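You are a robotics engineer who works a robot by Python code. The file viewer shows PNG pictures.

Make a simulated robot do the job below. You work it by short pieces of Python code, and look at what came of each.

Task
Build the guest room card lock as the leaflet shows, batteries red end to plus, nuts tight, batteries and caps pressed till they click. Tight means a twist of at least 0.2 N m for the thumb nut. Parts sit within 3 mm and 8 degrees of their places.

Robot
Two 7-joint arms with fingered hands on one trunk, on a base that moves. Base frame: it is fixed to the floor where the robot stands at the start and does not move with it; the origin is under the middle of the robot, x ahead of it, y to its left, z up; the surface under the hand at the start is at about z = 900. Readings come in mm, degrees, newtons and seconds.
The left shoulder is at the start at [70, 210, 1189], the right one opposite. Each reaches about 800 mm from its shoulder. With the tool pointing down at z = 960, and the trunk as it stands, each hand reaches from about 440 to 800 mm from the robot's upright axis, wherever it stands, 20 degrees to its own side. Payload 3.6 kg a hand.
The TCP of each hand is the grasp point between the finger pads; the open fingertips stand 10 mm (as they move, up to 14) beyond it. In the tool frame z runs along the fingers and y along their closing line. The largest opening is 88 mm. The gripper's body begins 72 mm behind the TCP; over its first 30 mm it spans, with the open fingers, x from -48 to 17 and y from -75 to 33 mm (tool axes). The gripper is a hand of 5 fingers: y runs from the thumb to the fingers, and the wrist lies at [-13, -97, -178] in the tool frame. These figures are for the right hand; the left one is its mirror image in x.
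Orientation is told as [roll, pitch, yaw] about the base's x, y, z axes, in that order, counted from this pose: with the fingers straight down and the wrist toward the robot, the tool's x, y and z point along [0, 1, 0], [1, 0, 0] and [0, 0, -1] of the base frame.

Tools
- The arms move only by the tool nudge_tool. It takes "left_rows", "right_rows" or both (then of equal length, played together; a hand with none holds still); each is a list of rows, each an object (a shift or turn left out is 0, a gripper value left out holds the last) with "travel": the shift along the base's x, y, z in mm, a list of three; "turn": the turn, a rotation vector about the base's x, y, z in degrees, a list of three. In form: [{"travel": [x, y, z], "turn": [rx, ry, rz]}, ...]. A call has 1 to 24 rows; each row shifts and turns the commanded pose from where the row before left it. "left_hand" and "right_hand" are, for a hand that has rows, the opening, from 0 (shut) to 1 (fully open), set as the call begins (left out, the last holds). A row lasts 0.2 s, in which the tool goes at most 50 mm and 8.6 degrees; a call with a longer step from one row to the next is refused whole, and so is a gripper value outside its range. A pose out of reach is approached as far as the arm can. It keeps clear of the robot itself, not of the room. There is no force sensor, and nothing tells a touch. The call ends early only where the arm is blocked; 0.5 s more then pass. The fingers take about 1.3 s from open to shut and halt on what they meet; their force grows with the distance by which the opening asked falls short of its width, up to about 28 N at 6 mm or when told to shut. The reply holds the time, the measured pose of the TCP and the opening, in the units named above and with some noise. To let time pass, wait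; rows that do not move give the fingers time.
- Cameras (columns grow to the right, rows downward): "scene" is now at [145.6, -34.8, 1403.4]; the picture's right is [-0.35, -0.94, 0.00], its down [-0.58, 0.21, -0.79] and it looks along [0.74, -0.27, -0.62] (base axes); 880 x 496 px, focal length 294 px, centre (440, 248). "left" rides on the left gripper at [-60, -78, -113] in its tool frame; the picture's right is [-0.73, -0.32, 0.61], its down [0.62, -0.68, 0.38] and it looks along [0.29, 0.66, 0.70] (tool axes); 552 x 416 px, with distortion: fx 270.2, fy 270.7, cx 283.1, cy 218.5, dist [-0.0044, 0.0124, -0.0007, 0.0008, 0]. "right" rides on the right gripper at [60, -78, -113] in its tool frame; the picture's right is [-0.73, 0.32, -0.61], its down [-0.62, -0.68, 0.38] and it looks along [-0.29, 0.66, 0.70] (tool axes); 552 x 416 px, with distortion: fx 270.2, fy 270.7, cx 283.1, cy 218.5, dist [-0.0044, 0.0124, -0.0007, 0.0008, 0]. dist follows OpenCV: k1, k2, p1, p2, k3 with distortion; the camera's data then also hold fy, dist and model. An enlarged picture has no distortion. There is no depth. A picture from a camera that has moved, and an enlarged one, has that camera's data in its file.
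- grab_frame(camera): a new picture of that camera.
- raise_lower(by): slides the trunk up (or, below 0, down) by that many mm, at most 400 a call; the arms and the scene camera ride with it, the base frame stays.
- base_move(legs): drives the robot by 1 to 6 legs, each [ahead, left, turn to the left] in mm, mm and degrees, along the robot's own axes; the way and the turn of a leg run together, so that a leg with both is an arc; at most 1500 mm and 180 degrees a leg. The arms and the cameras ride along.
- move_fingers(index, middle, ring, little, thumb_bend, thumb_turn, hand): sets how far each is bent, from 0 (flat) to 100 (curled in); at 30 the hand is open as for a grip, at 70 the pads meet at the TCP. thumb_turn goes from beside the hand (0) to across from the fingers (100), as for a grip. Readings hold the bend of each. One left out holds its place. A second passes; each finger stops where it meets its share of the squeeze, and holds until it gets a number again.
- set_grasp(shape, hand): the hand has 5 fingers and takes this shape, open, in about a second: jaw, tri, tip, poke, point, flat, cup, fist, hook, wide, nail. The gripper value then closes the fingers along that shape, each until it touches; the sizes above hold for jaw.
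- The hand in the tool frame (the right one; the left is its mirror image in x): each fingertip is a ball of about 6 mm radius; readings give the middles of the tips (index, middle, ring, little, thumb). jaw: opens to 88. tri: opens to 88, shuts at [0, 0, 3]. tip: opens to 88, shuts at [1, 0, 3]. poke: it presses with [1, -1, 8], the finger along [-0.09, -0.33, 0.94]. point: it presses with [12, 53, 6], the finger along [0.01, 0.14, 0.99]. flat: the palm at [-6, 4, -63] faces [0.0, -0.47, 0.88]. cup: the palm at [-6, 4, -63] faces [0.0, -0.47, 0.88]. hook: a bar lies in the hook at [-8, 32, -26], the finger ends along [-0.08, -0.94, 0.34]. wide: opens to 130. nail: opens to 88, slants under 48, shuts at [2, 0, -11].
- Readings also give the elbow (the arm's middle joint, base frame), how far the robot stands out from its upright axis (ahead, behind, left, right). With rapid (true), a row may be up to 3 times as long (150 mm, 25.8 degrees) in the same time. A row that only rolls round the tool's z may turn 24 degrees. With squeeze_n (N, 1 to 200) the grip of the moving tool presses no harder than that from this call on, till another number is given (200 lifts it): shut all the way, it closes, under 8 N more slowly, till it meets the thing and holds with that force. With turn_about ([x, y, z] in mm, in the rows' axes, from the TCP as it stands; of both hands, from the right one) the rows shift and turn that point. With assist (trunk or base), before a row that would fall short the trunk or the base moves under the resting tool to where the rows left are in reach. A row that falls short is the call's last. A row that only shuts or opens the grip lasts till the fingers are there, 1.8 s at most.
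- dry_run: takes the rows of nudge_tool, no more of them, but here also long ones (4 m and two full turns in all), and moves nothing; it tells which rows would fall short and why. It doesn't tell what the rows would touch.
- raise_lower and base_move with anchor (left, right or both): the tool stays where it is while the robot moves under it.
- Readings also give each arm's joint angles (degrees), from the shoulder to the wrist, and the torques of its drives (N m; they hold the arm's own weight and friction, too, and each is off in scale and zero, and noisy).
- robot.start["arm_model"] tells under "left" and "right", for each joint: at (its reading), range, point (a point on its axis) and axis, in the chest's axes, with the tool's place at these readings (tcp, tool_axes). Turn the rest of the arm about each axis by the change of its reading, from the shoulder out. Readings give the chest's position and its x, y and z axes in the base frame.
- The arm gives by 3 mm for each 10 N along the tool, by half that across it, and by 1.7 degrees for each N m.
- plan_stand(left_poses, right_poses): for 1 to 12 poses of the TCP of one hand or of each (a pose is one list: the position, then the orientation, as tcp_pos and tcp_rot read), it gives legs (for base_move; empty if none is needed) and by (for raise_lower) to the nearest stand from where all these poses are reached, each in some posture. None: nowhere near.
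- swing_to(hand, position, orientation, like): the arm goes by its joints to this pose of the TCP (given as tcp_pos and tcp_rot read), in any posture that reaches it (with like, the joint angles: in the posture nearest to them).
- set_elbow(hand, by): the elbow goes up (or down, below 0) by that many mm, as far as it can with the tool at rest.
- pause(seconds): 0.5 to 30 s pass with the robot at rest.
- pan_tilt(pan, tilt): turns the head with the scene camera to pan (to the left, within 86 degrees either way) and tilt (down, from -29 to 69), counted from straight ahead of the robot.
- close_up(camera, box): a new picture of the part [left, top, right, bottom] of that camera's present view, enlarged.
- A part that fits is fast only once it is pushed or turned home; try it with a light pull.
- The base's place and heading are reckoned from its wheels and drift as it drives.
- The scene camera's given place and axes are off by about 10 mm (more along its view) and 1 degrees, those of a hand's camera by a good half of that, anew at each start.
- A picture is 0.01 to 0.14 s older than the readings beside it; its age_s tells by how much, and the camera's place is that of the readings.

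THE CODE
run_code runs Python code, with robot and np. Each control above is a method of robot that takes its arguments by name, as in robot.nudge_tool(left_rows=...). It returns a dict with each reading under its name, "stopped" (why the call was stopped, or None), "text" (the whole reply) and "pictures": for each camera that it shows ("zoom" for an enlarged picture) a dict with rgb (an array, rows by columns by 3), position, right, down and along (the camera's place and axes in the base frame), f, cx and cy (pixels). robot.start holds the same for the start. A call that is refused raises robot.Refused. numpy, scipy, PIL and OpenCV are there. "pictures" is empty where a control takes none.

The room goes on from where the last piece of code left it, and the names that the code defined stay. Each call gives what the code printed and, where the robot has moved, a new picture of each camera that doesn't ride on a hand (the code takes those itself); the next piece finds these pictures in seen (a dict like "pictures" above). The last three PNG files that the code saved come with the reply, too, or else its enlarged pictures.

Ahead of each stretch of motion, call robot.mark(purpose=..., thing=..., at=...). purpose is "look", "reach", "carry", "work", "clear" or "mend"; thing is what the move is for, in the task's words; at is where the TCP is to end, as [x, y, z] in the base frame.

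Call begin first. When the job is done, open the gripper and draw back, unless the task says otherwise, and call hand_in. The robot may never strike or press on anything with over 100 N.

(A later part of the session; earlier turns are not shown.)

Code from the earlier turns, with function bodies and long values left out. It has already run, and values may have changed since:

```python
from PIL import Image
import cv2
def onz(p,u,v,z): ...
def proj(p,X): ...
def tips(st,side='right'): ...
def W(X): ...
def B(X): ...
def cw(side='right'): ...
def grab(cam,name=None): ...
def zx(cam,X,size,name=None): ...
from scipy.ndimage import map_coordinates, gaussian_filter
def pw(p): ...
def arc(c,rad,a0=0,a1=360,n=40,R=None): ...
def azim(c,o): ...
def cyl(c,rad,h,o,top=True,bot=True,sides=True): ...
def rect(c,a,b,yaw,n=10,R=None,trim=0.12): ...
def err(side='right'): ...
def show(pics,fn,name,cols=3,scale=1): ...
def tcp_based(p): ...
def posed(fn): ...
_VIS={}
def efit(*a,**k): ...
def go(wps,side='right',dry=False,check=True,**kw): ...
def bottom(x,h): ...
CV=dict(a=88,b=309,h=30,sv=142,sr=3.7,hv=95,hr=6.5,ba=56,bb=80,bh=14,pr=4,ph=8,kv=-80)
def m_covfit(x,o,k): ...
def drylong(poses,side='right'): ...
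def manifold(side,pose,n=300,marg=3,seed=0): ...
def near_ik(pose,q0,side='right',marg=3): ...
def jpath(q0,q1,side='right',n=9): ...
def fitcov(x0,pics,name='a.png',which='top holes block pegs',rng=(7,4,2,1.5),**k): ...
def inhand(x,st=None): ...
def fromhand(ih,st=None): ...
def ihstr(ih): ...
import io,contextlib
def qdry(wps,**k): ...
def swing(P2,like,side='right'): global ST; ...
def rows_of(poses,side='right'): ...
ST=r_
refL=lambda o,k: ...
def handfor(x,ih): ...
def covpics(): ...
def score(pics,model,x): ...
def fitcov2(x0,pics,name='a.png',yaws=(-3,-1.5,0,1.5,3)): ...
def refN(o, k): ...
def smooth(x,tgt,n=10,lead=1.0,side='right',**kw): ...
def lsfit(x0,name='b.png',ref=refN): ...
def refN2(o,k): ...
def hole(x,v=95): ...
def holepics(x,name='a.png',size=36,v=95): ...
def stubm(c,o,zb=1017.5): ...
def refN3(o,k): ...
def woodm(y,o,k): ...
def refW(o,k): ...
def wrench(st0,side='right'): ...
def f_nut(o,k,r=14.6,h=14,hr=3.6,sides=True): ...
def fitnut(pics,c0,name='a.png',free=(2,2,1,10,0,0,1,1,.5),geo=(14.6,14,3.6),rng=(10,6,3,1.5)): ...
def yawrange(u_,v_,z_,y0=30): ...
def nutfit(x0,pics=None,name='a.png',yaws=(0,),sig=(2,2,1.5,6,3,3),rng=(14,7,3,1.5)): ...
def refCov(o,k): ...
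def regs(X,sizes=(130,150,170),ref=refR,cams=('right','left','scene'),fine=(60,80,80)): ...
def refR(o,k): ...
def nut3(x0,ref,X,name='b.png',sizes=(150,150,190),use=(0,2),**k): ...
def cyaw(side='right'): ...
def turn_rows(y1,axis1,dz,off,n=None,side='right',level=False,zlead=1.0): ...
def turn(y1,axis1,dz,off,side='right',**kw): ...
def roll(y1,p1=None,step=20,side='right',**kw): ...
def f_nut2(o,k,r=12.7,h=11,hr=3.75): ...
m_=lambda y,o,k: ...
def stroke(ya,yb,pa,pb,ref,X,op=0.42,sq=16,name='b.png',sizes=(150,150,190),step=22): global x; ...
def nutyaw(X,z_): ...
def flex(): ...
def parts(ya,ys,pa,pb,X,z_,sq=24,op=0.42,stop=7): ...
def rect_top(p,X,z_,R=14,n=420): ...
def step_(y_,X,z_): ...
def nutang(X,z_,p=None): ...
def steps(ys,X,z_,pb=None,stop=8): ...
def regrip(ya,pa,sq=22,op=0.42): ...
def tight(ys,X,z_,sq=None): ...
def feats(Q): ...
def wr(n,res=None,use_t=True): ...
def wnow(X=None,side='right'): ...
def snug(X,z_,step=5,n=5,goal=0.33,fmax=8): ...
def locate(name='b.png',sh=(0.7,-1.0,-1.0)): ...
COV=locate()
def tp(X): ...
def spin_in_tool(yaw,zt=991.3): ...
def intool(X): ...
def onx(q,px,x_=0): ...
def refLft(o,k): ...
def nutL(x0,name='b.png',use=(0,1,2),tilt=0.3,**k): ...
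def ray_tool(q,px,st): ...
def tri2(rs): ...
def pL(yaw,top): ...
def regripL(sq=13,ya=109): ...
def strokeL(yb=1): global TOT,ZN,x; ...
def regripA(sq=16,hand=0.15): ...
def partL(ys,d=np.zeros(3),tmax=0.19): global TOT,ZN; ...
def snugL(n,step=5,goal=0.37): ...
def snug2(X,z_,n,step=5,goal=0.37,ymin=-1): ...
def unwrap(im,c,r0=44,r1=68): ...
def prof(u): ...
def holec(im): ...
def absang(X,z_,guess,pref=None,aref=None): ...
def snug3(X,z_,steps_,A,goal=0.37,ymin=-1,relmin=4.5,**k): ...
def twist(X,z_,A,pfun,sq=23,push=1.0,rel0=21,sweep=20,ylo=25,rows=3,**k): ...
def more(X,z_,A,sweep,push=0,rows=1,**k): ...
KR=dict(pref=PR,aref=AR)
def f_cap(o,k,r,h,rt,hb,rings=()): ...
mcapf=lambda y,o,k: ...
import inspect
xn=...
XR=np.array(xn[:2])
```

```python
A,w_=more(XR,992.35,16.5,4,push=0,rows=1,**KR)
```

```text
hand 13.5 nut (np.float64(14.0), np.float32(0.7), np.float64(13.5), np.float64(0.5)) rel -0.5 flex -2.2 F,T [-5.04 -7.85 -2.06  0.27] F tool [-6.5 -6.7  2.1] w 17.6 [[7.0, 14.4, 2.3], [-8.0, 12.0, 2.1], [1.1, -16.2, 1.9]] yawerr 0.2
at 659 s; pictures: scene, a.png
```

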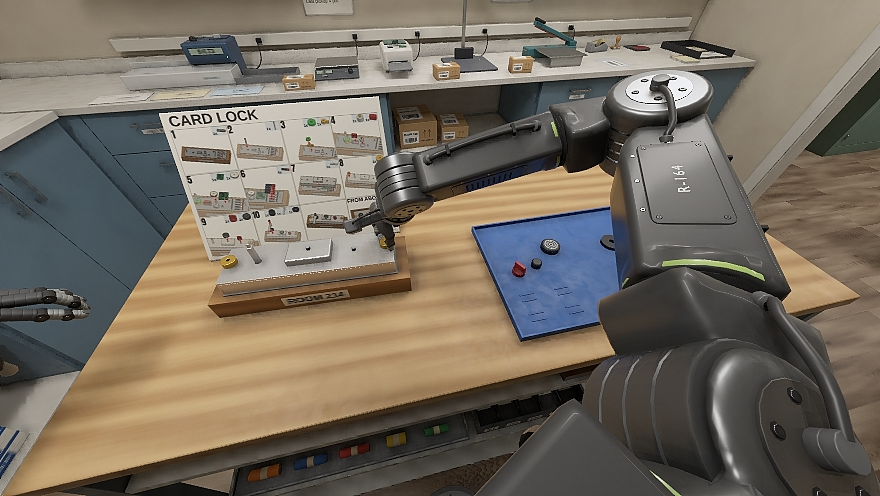

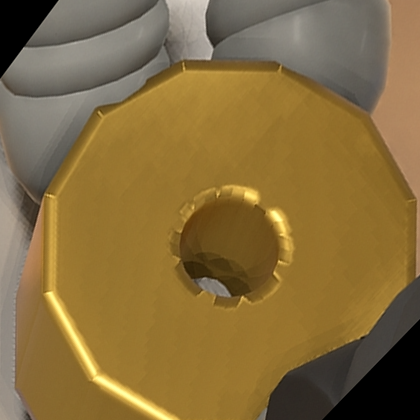

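```python
robot.mark(purpose='clear',thing='right thumb nut',at=B(cw()).tolist())
go([tuple(cw())],hand=0.40)
r_=absang(XR,992.35,13.5,**KR); print(r_[:4],wnow()); r_[4].save('a.png')
with contextlib.redirect_stdout(io.StringIO()): xn=nutfit([XR[0],XR[1],992.35,r_[2],0,0],sig=(3,3,0,0,0,0),name='b.png')
print(xn,inhand(xn)[0])
```

```text
right t 660.6 W [861.08 483.84 988.7 ] rpy [ 0.2 -0.1 13.5] err [-0.66  6.45 -1.3 ] [ 0.22 -0.05  0.  ] w 36.2 q [111.8, 56.9, -120.0, 119.9, 56.1, -65.3, 83.8] stopped None
(np.float64(14.8), np.float32(0.64), np.float64(14.0), np.float64(0.11)) [-0.25  0.06  0.    0.03]
[860.11 484.31 992.35  14.     0.     0.  ] [ 0.69 -0.83 -3.65]
at 661 s; pictures: scene, a.png, b.png
```

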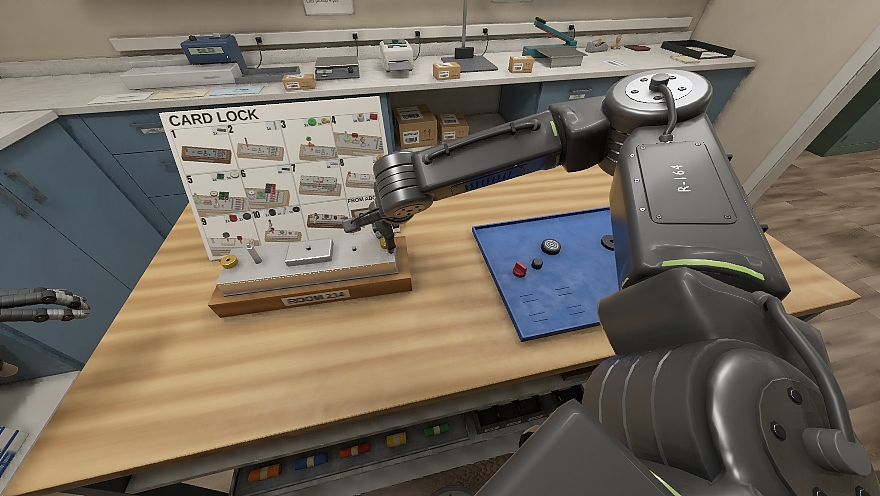

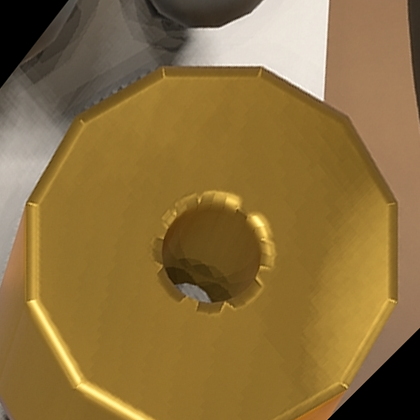

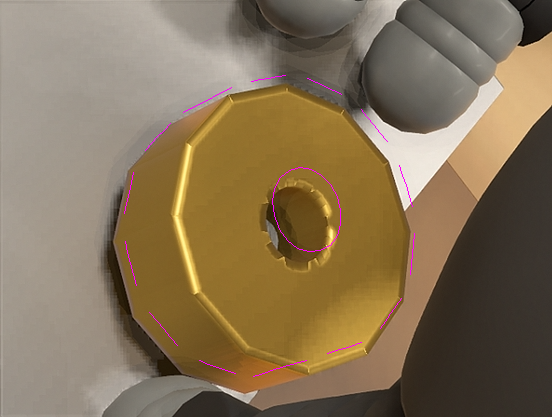

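```python
p1=zx('scene',[820,170,915],170,'a.png')
p2=robot.close_up(camera='scene',box=[200,195,290,250])['pictures']['zoom']; Image.fromarray(np.asarray(p2['rgb']).astype(np.uint8)).save('b.png')
p3=robot.close_up(camera='scene',box=[290,190,380,245])['pictures']['zoom']; Image.fromarray(np.asarray(p3['rgb']).astype(np.uint8)).save('c.png')
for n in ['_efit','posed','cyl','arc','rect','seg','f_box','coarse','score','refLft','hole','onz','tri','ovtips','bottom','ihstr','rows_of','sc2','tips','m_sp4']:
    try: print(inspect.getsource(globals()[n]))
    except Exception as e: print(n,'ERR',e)
```

```text
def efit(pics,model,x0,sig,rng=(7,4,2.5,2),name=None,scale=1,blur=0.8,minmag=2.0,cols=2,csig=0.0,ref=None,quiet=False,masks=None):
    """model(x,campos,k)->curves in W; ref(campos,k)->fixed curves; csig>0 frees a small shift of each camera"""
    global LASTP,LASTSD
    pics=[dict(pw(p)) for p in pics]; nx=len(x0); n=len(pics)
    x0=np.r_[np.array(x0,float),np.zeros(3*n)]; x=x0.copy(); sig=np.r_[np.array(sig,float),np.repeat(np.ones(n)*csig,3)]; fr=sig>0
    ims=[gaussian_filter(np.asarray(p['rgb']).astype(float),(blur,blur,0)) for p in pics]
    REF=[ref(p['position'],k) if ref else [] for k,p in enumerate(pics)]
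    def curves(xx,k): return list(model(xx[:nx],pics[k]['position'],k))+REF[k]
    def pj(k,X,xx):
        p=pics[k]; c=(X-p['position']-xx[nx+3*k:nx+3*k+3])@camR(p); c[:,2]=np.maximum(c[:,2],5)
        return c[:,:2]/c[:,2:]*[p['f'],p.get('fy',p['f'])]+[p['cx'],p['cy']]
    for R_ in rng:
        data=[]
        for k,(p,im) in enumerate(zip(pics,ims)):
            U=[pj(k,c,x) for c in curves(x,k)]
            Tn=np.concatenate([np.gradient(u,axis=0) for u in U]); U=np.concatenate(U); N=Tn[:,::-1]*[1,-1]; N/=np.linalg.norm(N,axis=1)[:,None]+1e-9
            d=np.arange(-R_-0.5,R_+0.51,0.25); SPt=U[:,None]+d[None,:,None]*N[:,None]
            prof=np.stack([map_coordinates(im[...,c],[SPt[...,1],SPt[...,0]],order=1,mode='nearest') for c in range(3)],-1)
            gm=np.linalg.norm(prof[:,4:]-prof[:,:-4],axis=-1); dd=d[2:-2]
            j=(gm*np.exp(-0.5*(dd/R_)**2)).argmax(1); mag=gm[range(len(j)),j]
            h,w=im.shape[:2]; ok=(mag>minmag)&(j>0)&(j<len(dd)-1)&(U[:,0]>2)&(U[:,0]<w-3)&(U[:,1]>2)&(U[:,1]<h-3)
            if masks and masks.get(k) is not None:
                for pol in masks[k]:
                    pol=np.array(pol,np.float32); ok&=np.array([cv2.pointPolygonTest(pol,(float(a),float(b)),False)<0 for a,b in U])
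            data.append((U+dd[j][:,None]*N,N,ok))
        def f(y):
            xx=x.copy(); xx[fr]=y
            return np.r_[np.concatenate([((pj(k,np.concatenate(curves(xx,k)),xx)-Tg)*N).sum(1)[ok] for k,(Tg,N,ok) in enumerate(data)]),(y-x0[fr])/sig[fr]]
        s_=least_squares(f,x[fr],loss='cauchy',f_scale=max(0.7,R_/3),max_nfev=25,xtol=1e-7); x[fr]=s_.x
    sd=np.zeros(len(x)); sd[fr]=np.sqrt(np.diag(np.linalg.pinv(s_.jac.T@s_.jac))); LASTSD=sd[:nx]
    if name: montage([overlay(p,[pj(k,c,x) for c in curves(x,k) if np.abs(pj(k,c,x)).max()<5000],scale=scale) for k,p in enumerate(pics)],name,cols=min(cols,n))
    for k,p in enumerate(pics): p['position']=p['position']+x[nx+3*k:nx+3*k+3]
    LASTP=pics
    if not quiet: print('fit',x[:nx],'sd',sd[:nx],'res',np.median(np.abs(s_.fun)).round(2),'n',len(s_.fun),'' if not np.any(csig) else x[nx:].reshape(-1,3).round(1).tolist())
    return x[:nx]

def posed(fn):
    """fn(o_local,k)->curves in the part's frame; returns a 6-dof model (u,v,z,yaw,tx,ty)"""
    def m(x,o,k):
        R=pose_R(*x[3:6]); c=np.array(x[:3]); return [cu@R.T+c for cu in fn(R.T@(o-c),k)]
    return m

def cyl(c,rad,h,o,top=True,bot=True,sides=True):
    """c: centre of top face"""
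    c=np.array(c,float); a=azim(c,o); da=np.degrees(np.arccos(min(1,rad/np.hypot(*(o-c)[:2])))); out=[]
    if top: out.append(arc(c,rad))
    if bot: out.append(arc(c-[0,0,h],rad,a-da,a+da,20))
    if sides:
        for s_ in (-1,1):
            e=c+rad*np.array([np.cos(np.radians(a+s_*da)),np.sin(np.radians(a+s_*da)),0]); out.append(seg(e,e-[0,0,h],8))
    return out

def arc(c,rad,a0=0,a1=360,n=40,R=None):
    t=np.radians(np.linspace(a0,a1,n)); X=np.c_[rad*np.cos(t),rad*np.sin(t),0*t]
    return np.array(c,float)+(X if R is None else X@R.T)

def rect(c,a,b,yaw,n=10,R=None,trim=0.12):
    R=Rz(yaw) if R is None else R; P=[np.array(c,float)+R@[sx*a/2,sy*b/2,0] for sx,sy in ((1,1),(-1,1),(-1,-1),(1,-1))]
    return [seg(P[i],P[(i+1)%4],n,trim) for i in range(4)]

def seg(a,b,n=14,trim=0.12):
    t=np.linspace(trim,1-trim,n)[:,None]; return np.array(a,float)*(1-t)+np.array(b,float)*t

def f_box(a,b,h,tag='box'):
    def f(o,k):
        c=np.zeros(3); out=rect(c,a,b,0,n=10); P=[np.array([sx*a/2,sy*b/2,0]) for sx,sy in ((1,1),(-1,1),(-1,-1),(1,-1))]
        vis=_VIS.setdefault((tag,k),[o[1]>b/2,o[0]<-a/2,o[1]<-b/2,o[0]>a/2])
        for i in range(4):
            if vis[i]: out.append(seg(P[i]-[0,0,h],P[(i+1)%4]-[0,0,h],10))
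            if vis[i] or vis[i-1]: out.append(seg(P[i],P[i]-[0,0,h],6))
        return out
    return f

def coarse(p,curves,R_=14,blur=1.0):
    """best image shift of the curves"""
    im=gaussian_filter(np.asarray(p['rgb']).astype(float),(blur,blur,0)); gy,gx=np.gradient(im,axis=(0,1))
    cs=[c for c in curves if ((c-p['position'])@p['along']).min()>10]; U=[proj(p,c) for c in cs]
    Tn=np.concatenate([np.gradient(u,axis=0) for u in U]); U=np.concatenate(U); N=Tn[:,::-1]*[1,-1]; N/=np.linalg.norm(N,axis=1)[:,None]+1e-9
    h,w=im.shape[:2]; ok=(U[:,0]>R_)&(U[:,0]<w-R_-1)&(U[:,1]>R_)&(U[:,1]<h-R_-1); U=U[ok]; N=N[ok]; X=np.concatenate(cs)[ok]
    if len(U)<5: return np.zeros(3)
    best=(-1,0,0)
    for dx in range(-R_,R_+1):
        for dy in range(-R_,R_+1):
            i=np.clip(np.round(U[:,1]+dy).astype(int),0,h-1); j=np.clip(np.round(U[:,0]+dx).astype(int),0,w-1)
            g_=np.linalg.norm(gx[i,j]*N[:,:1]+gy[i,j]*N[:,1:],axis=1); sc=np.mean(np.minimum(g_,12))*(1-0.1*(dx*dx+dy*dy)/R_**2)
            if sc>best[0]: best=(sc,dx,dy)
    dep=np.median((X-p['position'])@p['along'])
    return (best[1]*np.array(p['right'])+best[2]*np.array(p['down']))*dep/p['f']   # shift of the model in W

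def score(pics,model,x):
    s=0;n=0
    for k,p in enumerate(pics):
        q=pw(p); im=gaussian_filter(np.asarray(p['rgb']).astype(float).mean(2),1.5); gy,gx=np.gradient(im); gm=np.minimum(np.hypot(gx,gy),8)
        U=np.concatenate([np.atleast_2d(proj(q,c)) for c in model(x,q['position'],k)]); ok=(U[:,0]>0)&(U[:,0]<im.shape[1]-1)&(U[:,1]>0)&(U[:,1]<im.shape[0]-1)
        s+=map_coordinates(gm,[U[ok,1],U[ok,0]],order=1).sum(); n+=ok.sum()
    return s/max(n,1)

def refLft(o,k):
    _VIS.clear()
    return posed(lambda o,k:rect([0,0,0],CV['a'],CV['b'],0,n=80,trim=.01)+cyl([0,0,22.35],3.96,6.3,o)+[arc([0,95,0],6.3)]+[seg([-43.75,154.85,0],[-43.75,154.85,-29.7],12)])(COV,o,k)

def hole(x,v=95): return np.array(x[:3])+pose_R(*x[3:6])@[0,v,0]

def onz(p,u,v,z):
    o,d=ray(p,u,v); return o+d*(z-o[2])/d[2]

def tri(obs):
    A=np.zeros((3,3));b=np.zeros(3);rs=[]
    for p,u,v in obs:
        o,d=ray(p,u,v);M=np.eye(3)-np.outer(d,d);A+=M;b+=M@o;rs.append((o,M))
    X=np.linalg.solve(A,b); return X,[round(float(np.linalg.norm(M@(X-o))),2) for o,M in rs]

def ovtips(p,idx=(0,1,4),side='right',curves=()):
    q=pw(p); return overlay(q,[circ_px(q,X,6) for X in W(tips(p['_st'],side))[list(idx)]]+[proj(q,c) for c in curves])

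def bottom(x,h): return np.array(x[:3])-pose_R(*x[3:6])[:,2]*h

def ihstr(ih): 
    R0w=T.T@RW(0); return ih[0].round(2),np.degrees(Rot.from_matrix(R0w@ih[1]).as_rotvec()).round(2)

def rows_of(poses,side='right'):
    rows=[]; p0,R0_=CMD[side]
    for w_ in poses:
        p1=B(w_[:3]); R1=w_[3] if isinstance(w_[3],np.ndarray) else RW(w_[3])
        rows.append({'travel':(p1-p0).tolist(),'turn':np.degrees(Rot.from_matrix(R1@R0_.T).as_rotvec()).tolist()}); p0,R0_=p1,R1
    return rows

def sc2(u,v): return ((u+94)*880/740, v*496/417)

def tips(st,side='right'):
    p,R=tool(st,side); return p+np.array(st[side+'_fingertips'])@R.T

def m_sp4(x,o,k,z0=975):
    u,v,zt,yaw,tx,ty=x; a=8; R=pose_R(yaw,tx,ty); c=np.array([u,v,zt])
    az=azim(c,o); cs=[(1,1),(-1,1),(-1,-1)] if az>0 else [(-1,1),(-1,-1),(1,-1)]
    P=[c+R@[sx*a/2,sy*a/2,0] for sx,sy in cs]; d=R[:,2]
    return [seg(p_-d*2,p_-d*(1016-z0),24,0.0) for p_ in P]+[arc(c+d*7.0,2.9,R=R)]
at 661 s; pictures: a.png, b.png, c.png
```

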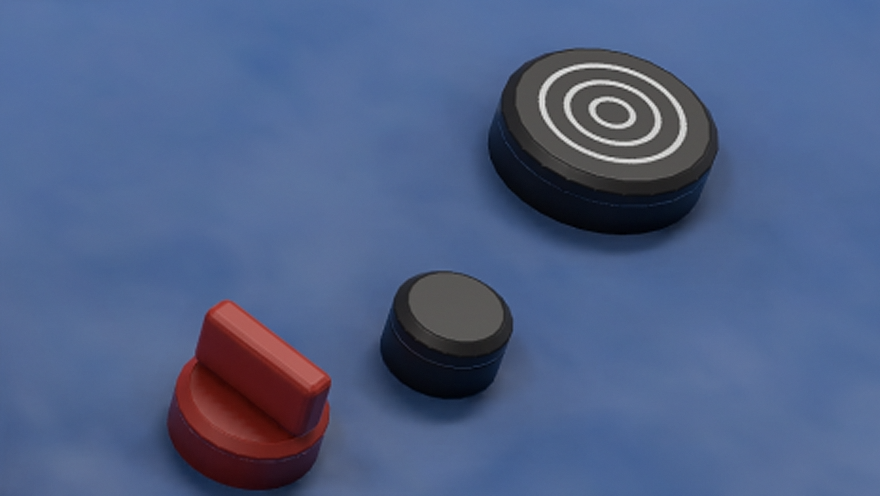

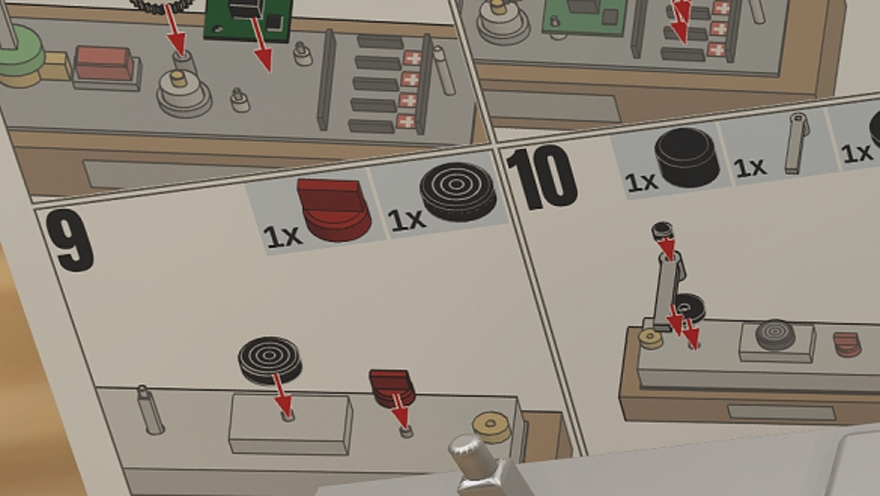

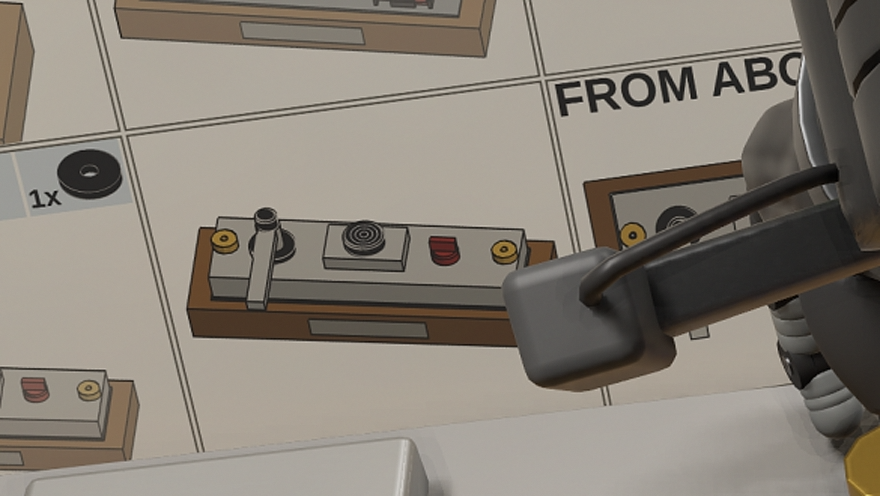

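```python
c=cw(); print(c,cyaw())
print(drylong([(c[0],c[1],1015,13.5),(855,400,1012,15),(842,123,945,20),(842,123,917,20),(842,123,950,20),(855,400,1035,22),(868,620,1035,28),(868,620,1003,28)]))
print(qdry([(c[0],c[1],1012,13.5),(857,420,1012,14),(843,140,962,20),(842.5,120,940,20)]))
```

```text
[861.74 477.39 990.  ] 13.50099999838291
every row is in reach
right fingertips at the last pose, as now bent (base frame): [[1035.0, 355.0, 999.0], [1037.0, 340.0, 999.0], [1011.0, 321.0, 1049.0], [1012.0, 311.0, 1056.0], [988.0, 339.0, 1000.0]]
(True, '11 rows: every row is in reach\n')
at 661 s; pictures: scene
```

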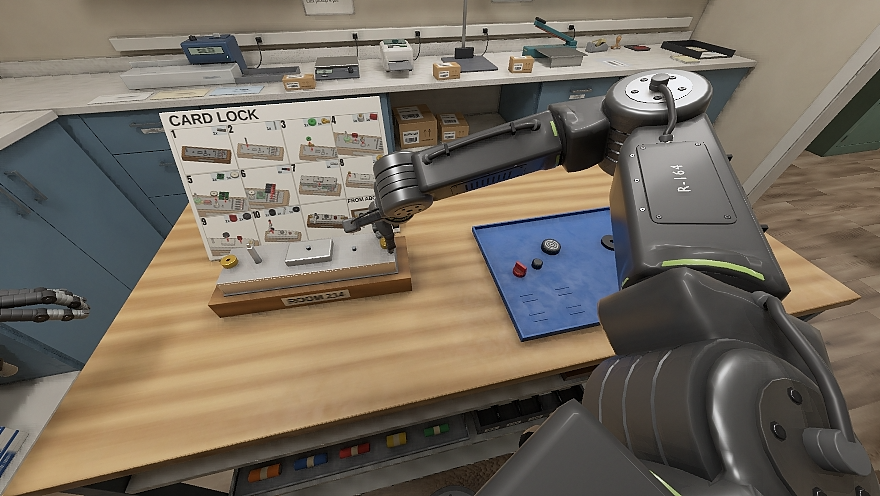

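```python
robot.mark(purpose='reach',thing='reader cap',at=B([842.3,123.5,917]).tolist())
go([(c[0],c[1],1014,13.5),(857,420,1014,14),(843,140,962,20),(842.8,119,941,20)],hand=0.66,sq=12)
pr=tcp_based(zx('right',[842.3,123.5,915],80))
best=None
for du in (-3,0,3):
    for dv in (-4,0,4):
        y=efit([pr],mcapf,[842.3+du,123.5+dv,920.4,20.85,14.1,18.7,1.7],[4,4,0,0,0,0,0],rng=(14,7,3),quiet=True); s=score([pr],mcapf,y)
        if best is None or s>best[0]: best=(s,y)
y=efit([pr],mcapf,best[1],[4,4,0,0,0,0,0],rng=(3,1.5),name='a.png'); print(inhand(np.r_[y[:3],0,0,0])[0])
grab('right','b.png');
```

```text
right t 663.4 W [841.27 123.9  940.1 ] rpy [ 0.3  0.1 20.1] err [-1.53  4.9  -0.9 ] [0.25 0.2  0.1 ] w 55.3 q [118.9, 118.0, -119.2, 108.0, 78.7, -54.2, -3.3] stopped None
fit [842.08 120.85 920.4   20.85  14.1   18.7    1.7 ] sd [0.04 0.03 0.   0.   0.   0.   0.  ] res 0.39 n 89 
[-3.24 -0.25 19.68]
at 663 s; pictures: scene, a.png, b.png
```

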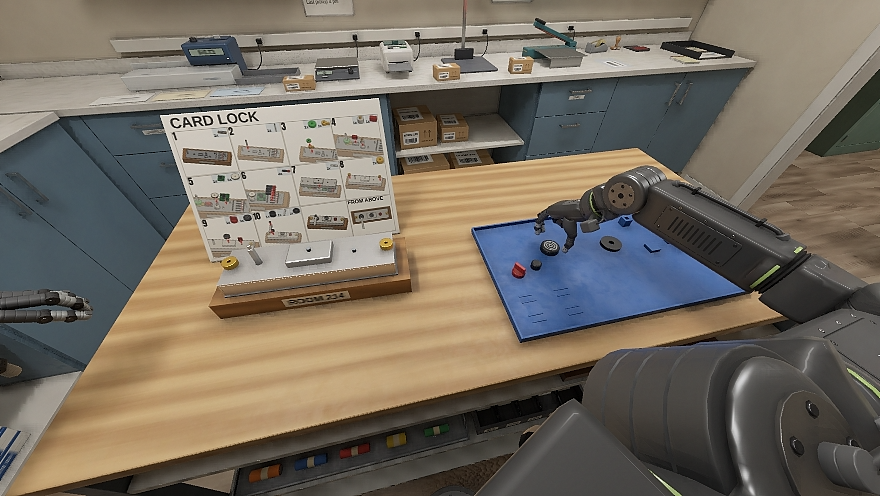

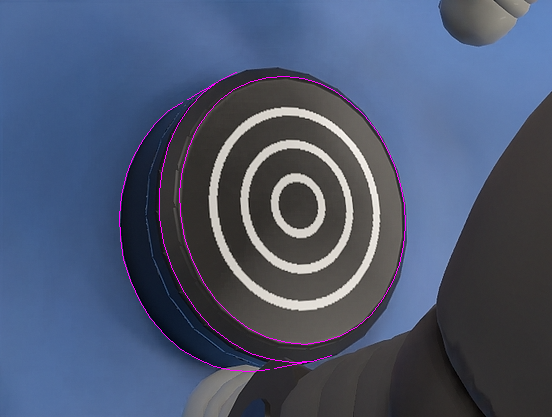

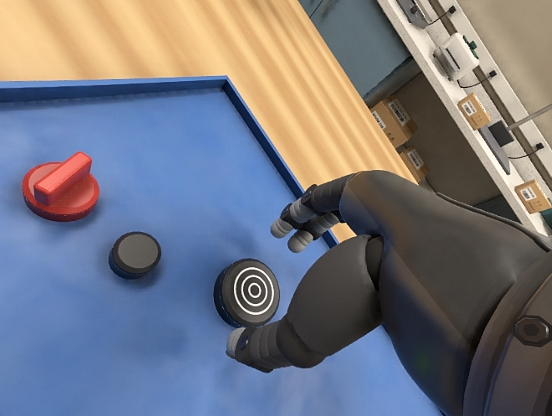

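```python
RC=y.copy(); q=pw(pr)
rr=np.arange(0,22,0.05); th=np.radians(np.arange(0,360,5))
P=np.stack([RC[0]+np.cos(th)[:,None]*rr,RC[1]+np.sin(th)[:,None]*rr,np.full((len(th),len(rr)),RC[2])],-1); uv=proj(q,P.reshape(-1,3))
g=map_coordinates(np.asarray(pr['rgb']).astype(float).mean(2),[uv[:,1],uv[:,0]],order=1).reshape(len(th),-1)
for lo,hi in ((2,6.5),(7,11.5),(12,16.5)):
    m=(rr>lo)&(rr<hi); w=np.clip(g[:,m]-130,0,None); cr=(w*rr[m]).sum(1)/w.sum(1); wd=(g[:,m]>150).sum(1)*0.05
    co=np.linalg.lstsq(np.c_[np.ones(len(th)),np.cos(th),np.sin(th),np.cos(2*th),np.sin(2*th)],cr,rcond=None)[0]; print(co.round(2),wd.mean().round(2))
kR=tcp_based(zx('right',[791,220,918],60,'a.png')); kS=zx('scene',[791,222,918],60,'b.png'); cR=tcp_based(zx('right',[801,175,915],45,'c.png'))
```

```text
[ 3.9  -0.26  0.08  0.   -0.  ] 1.16
[ 8.73 -0.26  0.07 -0.   -0.  ] 1.17
[13.56 -0.26  0.08 -0.   -0.01] 1.21
at 663 s; pictures: a.png, b.png, c.png
```

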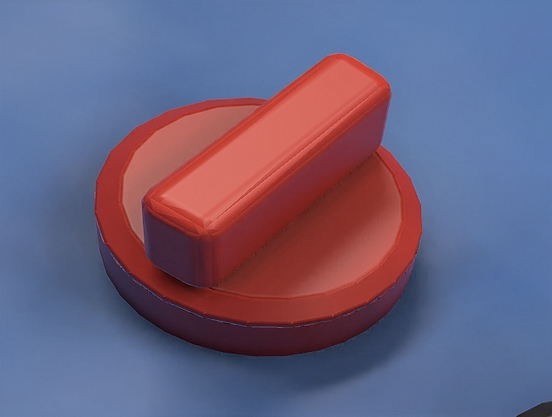

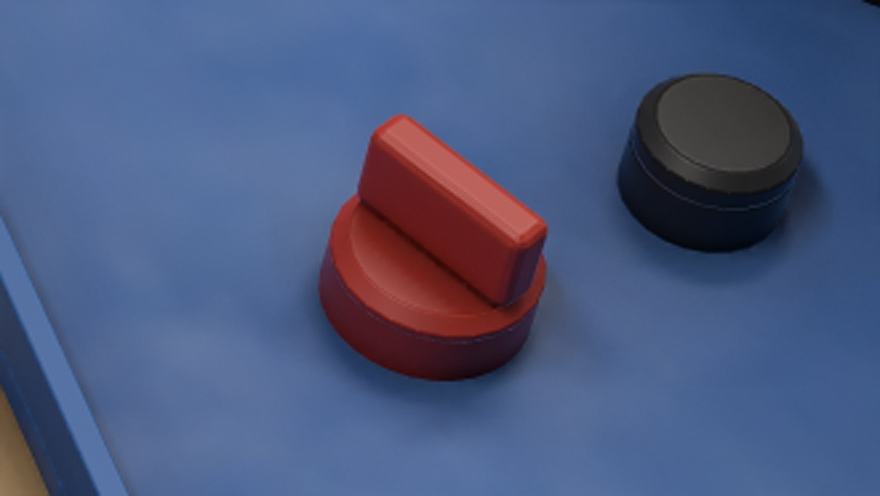

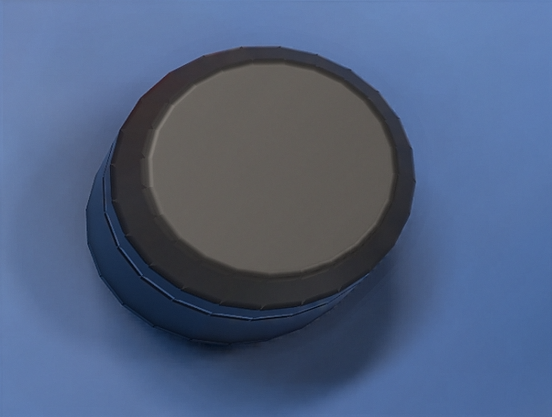

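```python
def f_rc(o,k):
    return f_cap(o,k,20.85,14.1,18.7,1.7)[:3]+[arc([0,0,0.3],r_+s_*0.585,n=48) for r_ in (3.9,8.73,13.56) for s_ in (-1,1)]
mrc=posed(f_rc)
e=err(); tg=np.array([RC[0],RC[1],917.2])-e
go([(tg[0],tg[1],930,20),(tg[0],tg[1],tg[2],20)],vmax=10)
pr=tcp_based(zx('right',RC[:3]-[0,0,5],70))
y=efit([pr],mcapf,RC,[4,4,0,0,0,0,0],rng=(14,7,3,1.5),name='a.png'); print(inhand(np.r_[y[:3],0,0,0])[0], W(tips(ST))[[0,1,4]], wnow())
```

```text
right t 664.6 W [842.27 119.29 918.4 ] rpy [ 0.2  0.1 20.1] err [-1.34  3.33  0.3 ] [0.15 0.16 0.1 ] w 55.3 q [118.4, 117.6, -122.6, 106.0, 78.6, -50.0, -4.5] stopped None
fit [841.83 120.64 920.4   20.85  14.1   18.7    1.7 ] sd [0.03 0.03 0.   0.   0.   0.   0.  ] res 0.31 n 83 
[ 1.43  0.05 -2.  ] [[872.26 139.44 915.47]
 [877.3  124.24 915.71]
 [807.53 107.11 916.67]] [-1.5  -0.1   1.43  0.08]
at 665 s; pictures: scene, a.png
```

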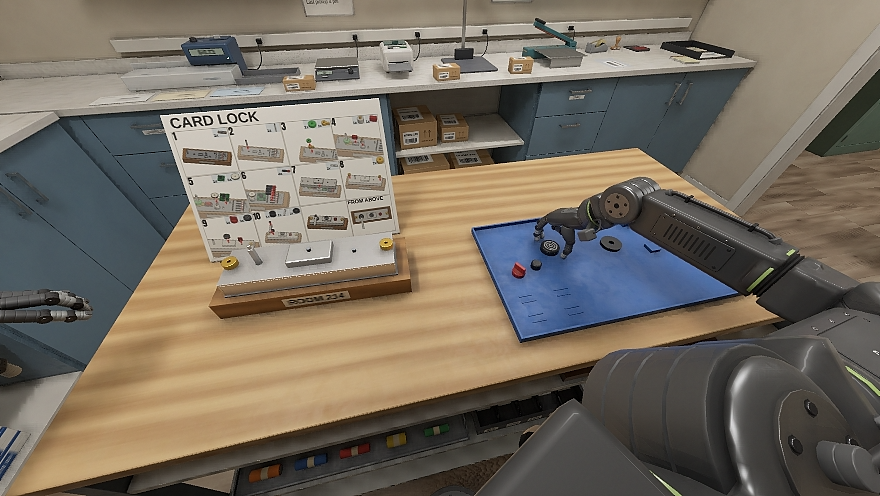

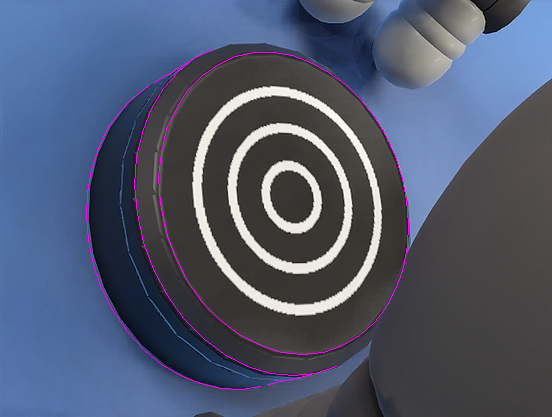

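```python
RC=y.copy(); c=cw()
go([(c[0]-0.5,c[1]+1.2,c[2]-1.5)],hand=0.25,sq=14,hold=2)
pr=tcp_based(zx('right',RC[:3]-[0,0,5],70))
x=efit([pr],mrc,np.r_[RC[:3],0,0,0],[4,4,0.01,0,0,0],rng=(14,7,3),quiet=True); x=efit([pr],mrc,x,[4,4,1,0,3,3],rng=(3,1.5),name='a.png'); print(inhand(x)[0], W(tips(ST))[[0,1,4]], ST['right_fingertips'], wnow())
```

```text
right t 665.9 W [843.9  121.46 917.4 ] rpy [ 0.2  0.1 20.1] err [0.79 4.31 0.8 ] [0.15 0.16 0.1 ] w 34.6 q [118.3, 117.4, -122.8, 106.0, 78.4, -49.8, -4.2] stopped None
fit [842.95 121.67 920.29   0.     0.21   0.03] sd [0.15 0.06 0.22 0.   0.39 0.35] res 0.48 n 144 
[ 0.53 -0.82 -2.89] [[863.44 136.72 913.29]
 [867.8  122.77 914.94]
 [821.49 112.84 915.14]] [[7.6, 23.6, 4.1], [-7.0, 22.9, 2.4], [-21.0, -6.3, -50.9], [-30.4, -7.2, -55.2], [-0.4, -24.0, 2.3]] [-1.28 -0.89  3.79  0.06]
at 666 s; pictures: scene, a.png
```

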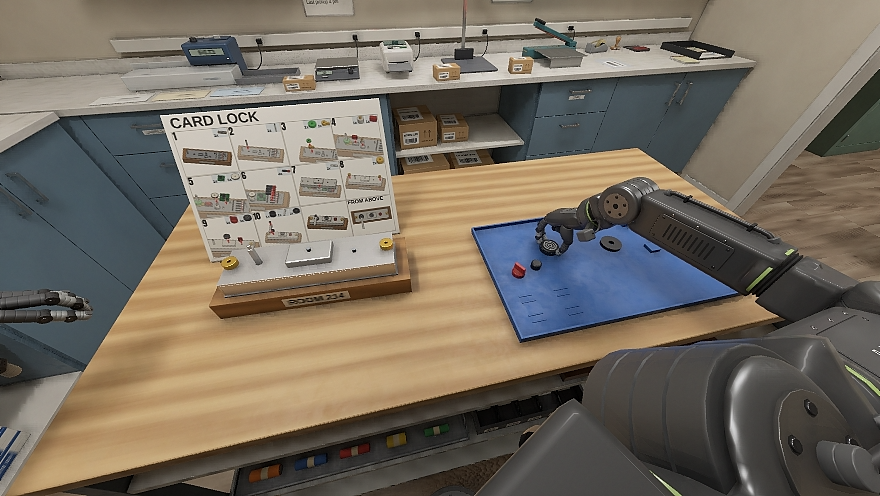

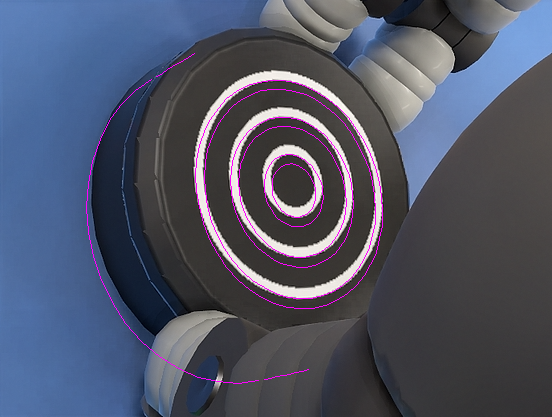

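```python
def ringinit(p,z):
    q=pw(p); g=np.asarray(p['rgb']).astype(float).min(2); m=(g>max(120,0.7*np.percentile(g,99.5))).astype(np.uint8)
    cs,h=cv2.findContours(m,cv2.RETR_CCOMP,cv2.CHAIN_APPROX_NONE); out=[]
    for c_,h_ in zip(cs,h[0]):
        if h_[3]>=0 and len(c_)>25:
            (cx,cy),(a,b),an=cv2.fitEllipse(c_); P=np.array([onz(q,u,v,z) for u,v in c_[::3,0]]); r_=np.hypot(*(P[:,:2]-P[:,:2].mean(0)).T)
            if r_.std()<0.5 and 2.5<r_.mean()<4.2: return onz(q,cx,cy,z)
    return None
def rcfit(p,z,name='a.png',sig=(3,3,2,0,4,4)):
    c0=ringinit(p,z+0.3); x=efit([p],mrc,[c0[0],c0[1],z,0,0,0],[2,2,0,0,0,0],rng=(2.5,2),quiet=True)
    return efit([p],mrc,x,sig,rng=(2.5,2,1.5),name=name)
x=rcfit(pr,920.4); print(inhand(x)[0])
```

```text
fit [843.92 122.65 919.96   0.     0.15  -1.09] sd [0.1  0.03 0.14 0.   0.19 0.17] res 0.22 n 312 
[ 1.11  0.42 -2.56]
at 666 s; pictures: a.png
```

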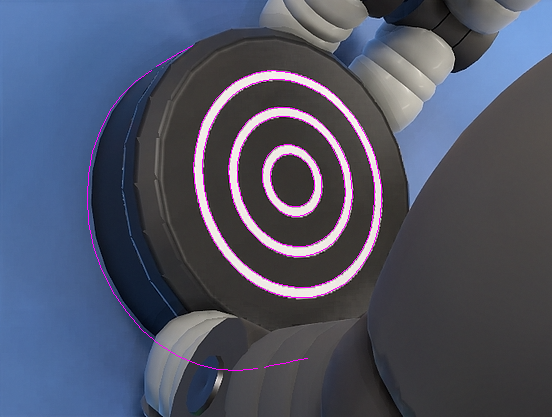

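```python
IH=inhand(x); c=cw(); PG=hole(COV,0); print(PG)
robot.mark(purpose='carry',thing='reader cap',at=B([PG[0],PG[1],1006]).tolist())
go([(c[0],c[1],940,20),(850,300,1020,22),(858,450,1045,25),(867,590,1048,28),(867.5,620,1046,28)])
grab('right','b.png'); 
COV_=locate(name='c.png')
pr=tcp_based(zx('right',fromhand(IH)[:3]-[0,0,5],70)); x=rcfit(pr,fromhand(IH)[2]); print(ihstr(inhand(x)),ihstr(IH))
```

```text
[867.93 625.68 978.1 ]
right t 670.1 W [ 867.18  626.55 1046.7 ] rpy [ 0.1  0.3 27.9] err [-0.31  6.55  0.7 ] [-0.05  0.31 -0.1 ] w 33.2 q [112.3, 34.2, -112.3, 100.9, 71.3, -60.9, 70.5] stopped None
fit [867.94 625.61 978.1   -3.04   0.     0.  ] sd [0.07 0.05 0.   0.05 0.   0.  ] res 0.26 n 365 
fit [ 866.14  629.01 1048.3     0.     -0.05   -1.82] sd [0.12 0.02 0.16 0.   0.19 0.19] res 0.21 n 309 
(array([ 2.66,  0.22, -1.59]), array([ -0.52,  -2.09, -27.9 ])) (array([ 1.11,  0.42, -2.56]), array([ -0.22,  -1.24, -20.1 ]))
at 670 s; pictures: scene, b.png, c.png, a.png
```

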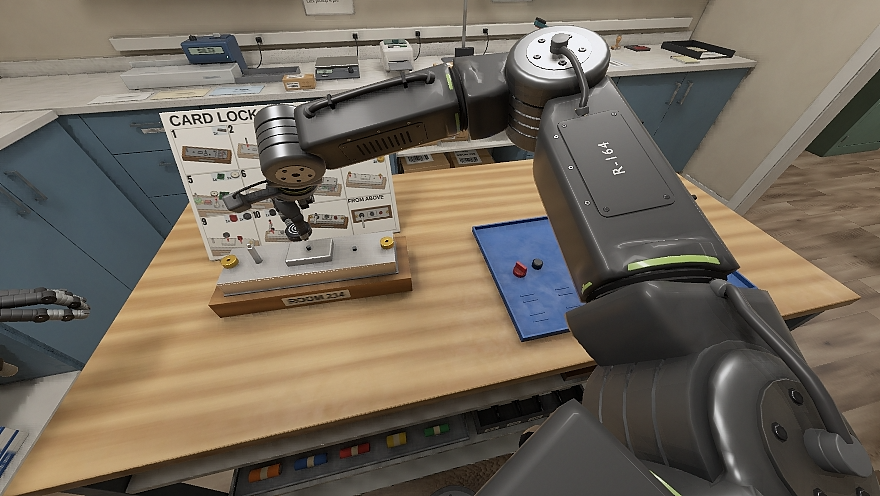

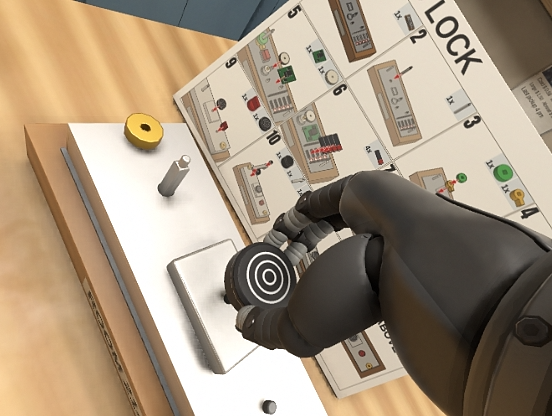

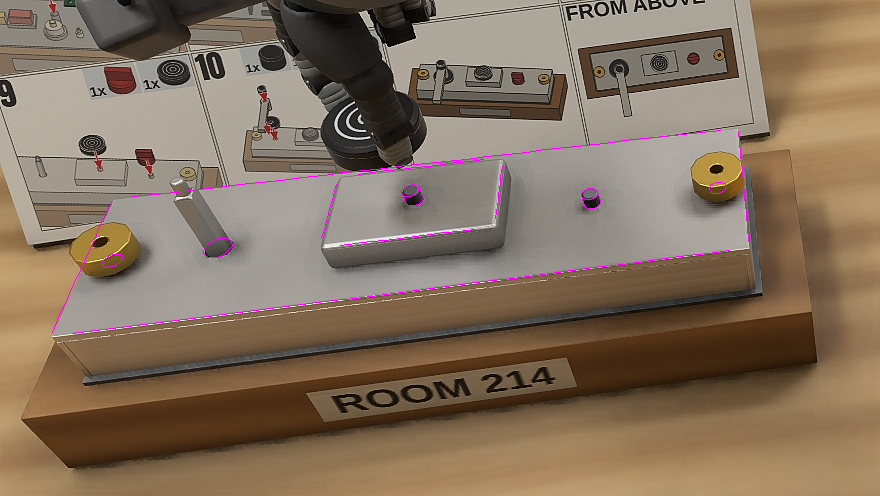

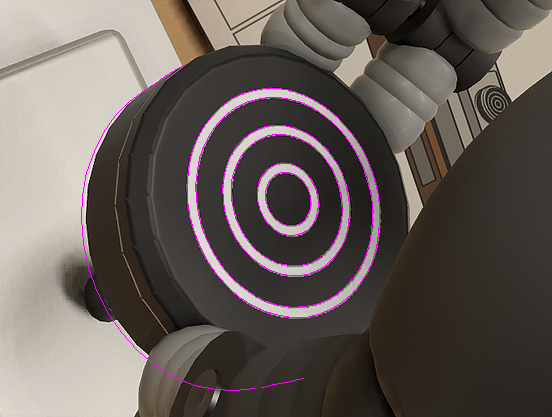

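```python
def refC(o,k):
    _VIS.clear()
    return posed(lambda o,k:rect([0,0,0],CV['a'],CV['b'],0,n=80,trim=.01)+cyl([0,0,22.35],3.96,6.3,o)+cyl([0,-80.1,6.3],3.96,6.3,o)+[arc([0,95,0],6.3)])(COV,o,k)
P3=regs([868,626,1015],sizes=(200,200,240),ref=refC,fine=(100,100,100))
show([p['_wide'] for p in P3],refC,'b.png')
show(P3,lambda o,k:refC(o,k)+mrc(x,o,k),'a.png')
```

```text
right shift [ 0.  -0.3  0.7]; left shift [ 2.8 -4.  -1.4]; scene shift [ 0.  -1.  -0.2];
at 670 s; pictures: b.png, a.png
```

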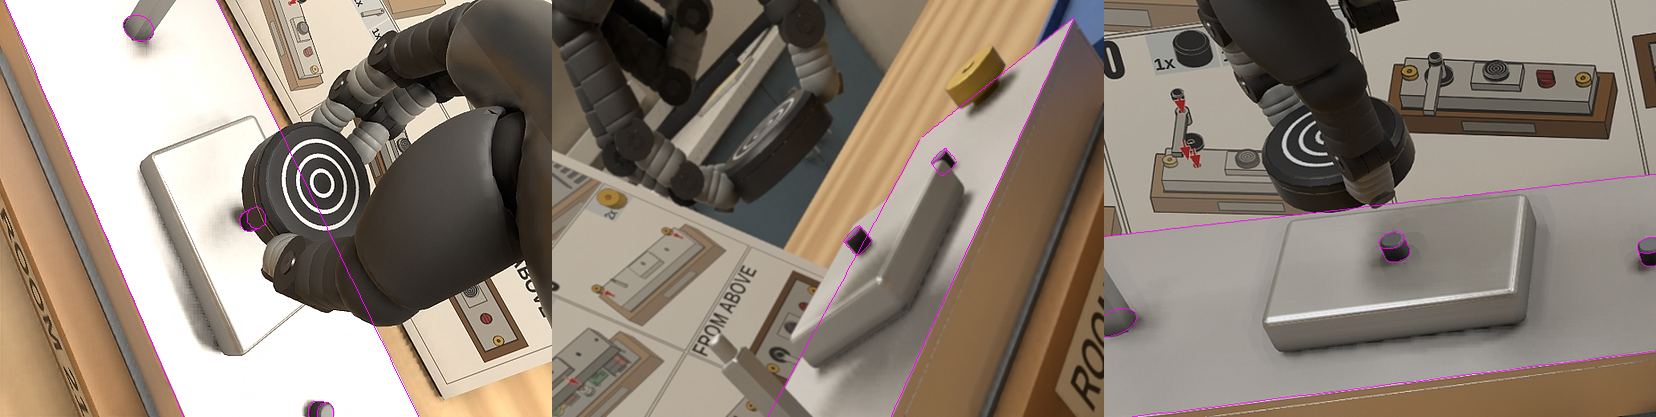

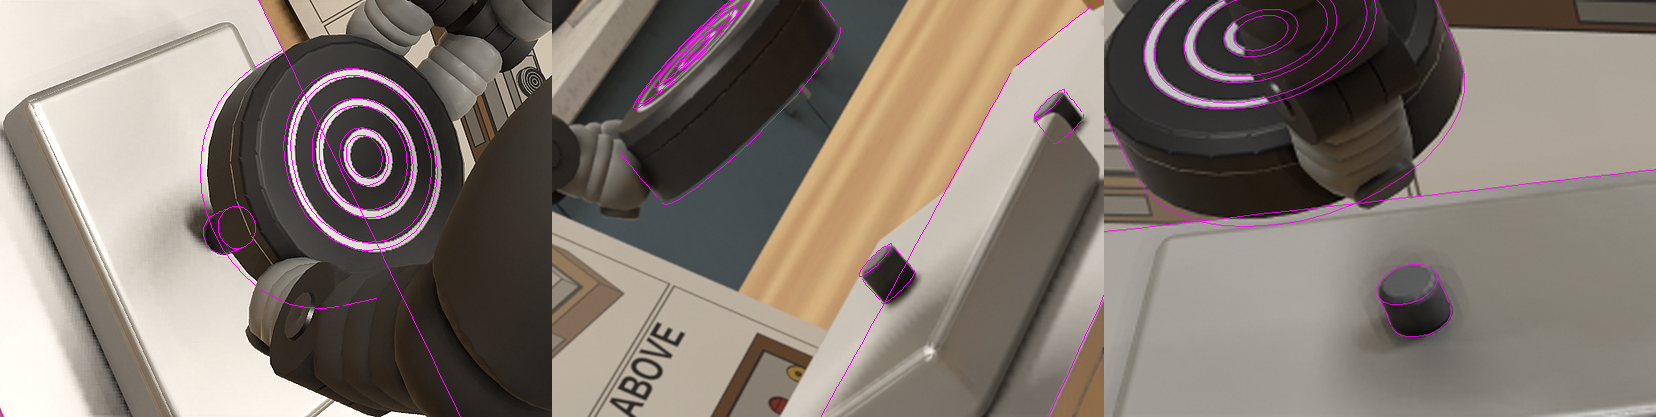

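```python
def f_rc2(o,k,h=13.0,r=20.85):
    a=azim(np.zeros(3),o)
    rings=[arc([0,0,0.3],r_+s_*0.585,n=48) for r_ in (3.9,8.73,13.56) for s_ in (-1,1)]
    if k==1: rings=[arc([0,0,0.3],14.145,n=48)]
    if k==2: rings=[arc([0,0,0.3],r_+s_*0.585,70,180,n=20) for r_ in (8.73,13.56) for s_ in (-1,1)]
    return cyl([0,0,-1.7],r,h-1.7,o,top=False)+rings
mrc2=lambda y,o,k:posed(lambda o,k:f_rc2(o,k,y[6],y[7]))(y[:6],o,k)
P3=regs([868,626,1035],sizes=(200,200,240),ref=refC,fine=(75,85,85))
y=efit(P3,mrc2,np.r_[x,13,20.85],[2,2,2,0,3,3,1,.3],rng=(5,3,2,1.5),name='a.png')
print(ihstr(inhand(y)))
```

```text
right shift [ 0.  -0.4  0.6]; left shift [ 2.5 -3.6 -1.3]; scene shift [-0.2 -1.  -0.2]; 
fit [ 866.59  628.59 1048.3     0.      0.82   -2.45   13.51   20.75] sd [0.03 0.01 0.04 0.   0.16 0.11 0.06 0.03] res 0.27 n 470 
(array([ 2.09,  0.42, -1.6 ]), array([  0.18,  -2.92, -27.88]))
at 670 s; pictures: a.png
```

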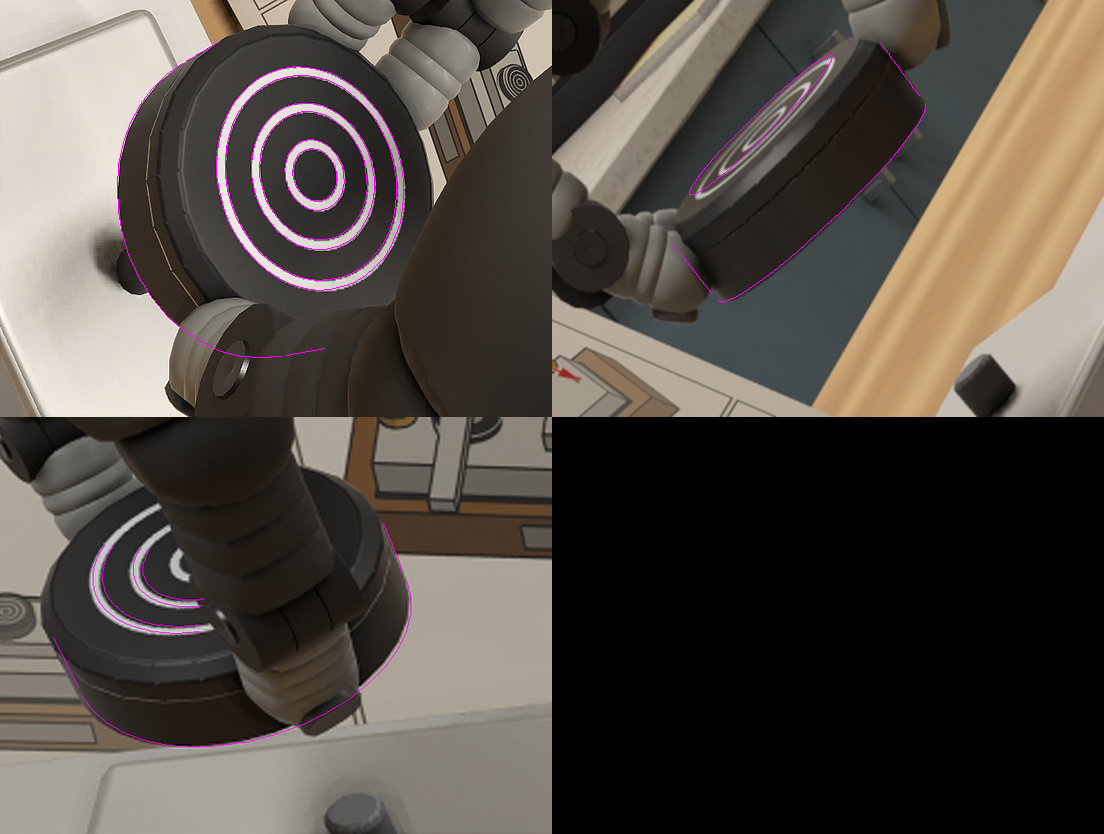

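```python
HC=13.5
smooth(y[:6],[PG[0],PG[1],1000.45+HC+1.5,0,0,0],n=7,lead=0.8)
P3=regs([868,626,1008],sizes=(200,200,240),ref=refC,fine=(75,85,85))
x=rcfit(P3[0],1015.5,name=None,sig=(3,3,1,0,2,2))
y=efit(P3,mrc2,np.r_[x,HC,20.8],[2,2,2,0,3,3,0,0],rng=(5,3,2,1.5),name='a.png')
print(ihstr(inhand(y)),bottom(y,HC)-PG,wnow())
```

```text
right t 671.8 W [ 867.88  622.58 1013.7 ] rpy [ 0.7  2.6 27.9] err [-0.89  5.51  0.55] [ 0.22  0.18 -0.1 ] w 33.2 q [108.6, 34.4, -113.0, 99.9, 70.3, -59.2, 70.2] stopped None
right shift [ 0.2 -0.8  0.8]; left shift [ 2.9 -4.4 -1.4]; scene shift [ 0.1 -1.3 -0.2]; 
fit [ 867.14  624.14 1015.97    0.     -0.65    0.36] sd [0.11 0.02 0.15 0.   0.19 0.18] res 0.03 n 311 
fit [ 867.24  624.14 1015.79    0.     -0.79    0.05   13.5    20.8 ] sd [0.02 0.01 0.03 0.   0.12 0.11 0.   0.  ] res 0.25 n 499 
(array([ 1.71,  0.07, -2.07]), array([ -0.82,  -2.48, -27.9 ])) [-0.7  -1.72 24.19] [-0.34 -0.36  0.08  0.01]
at 672 s; pictures: scene, a.png
```

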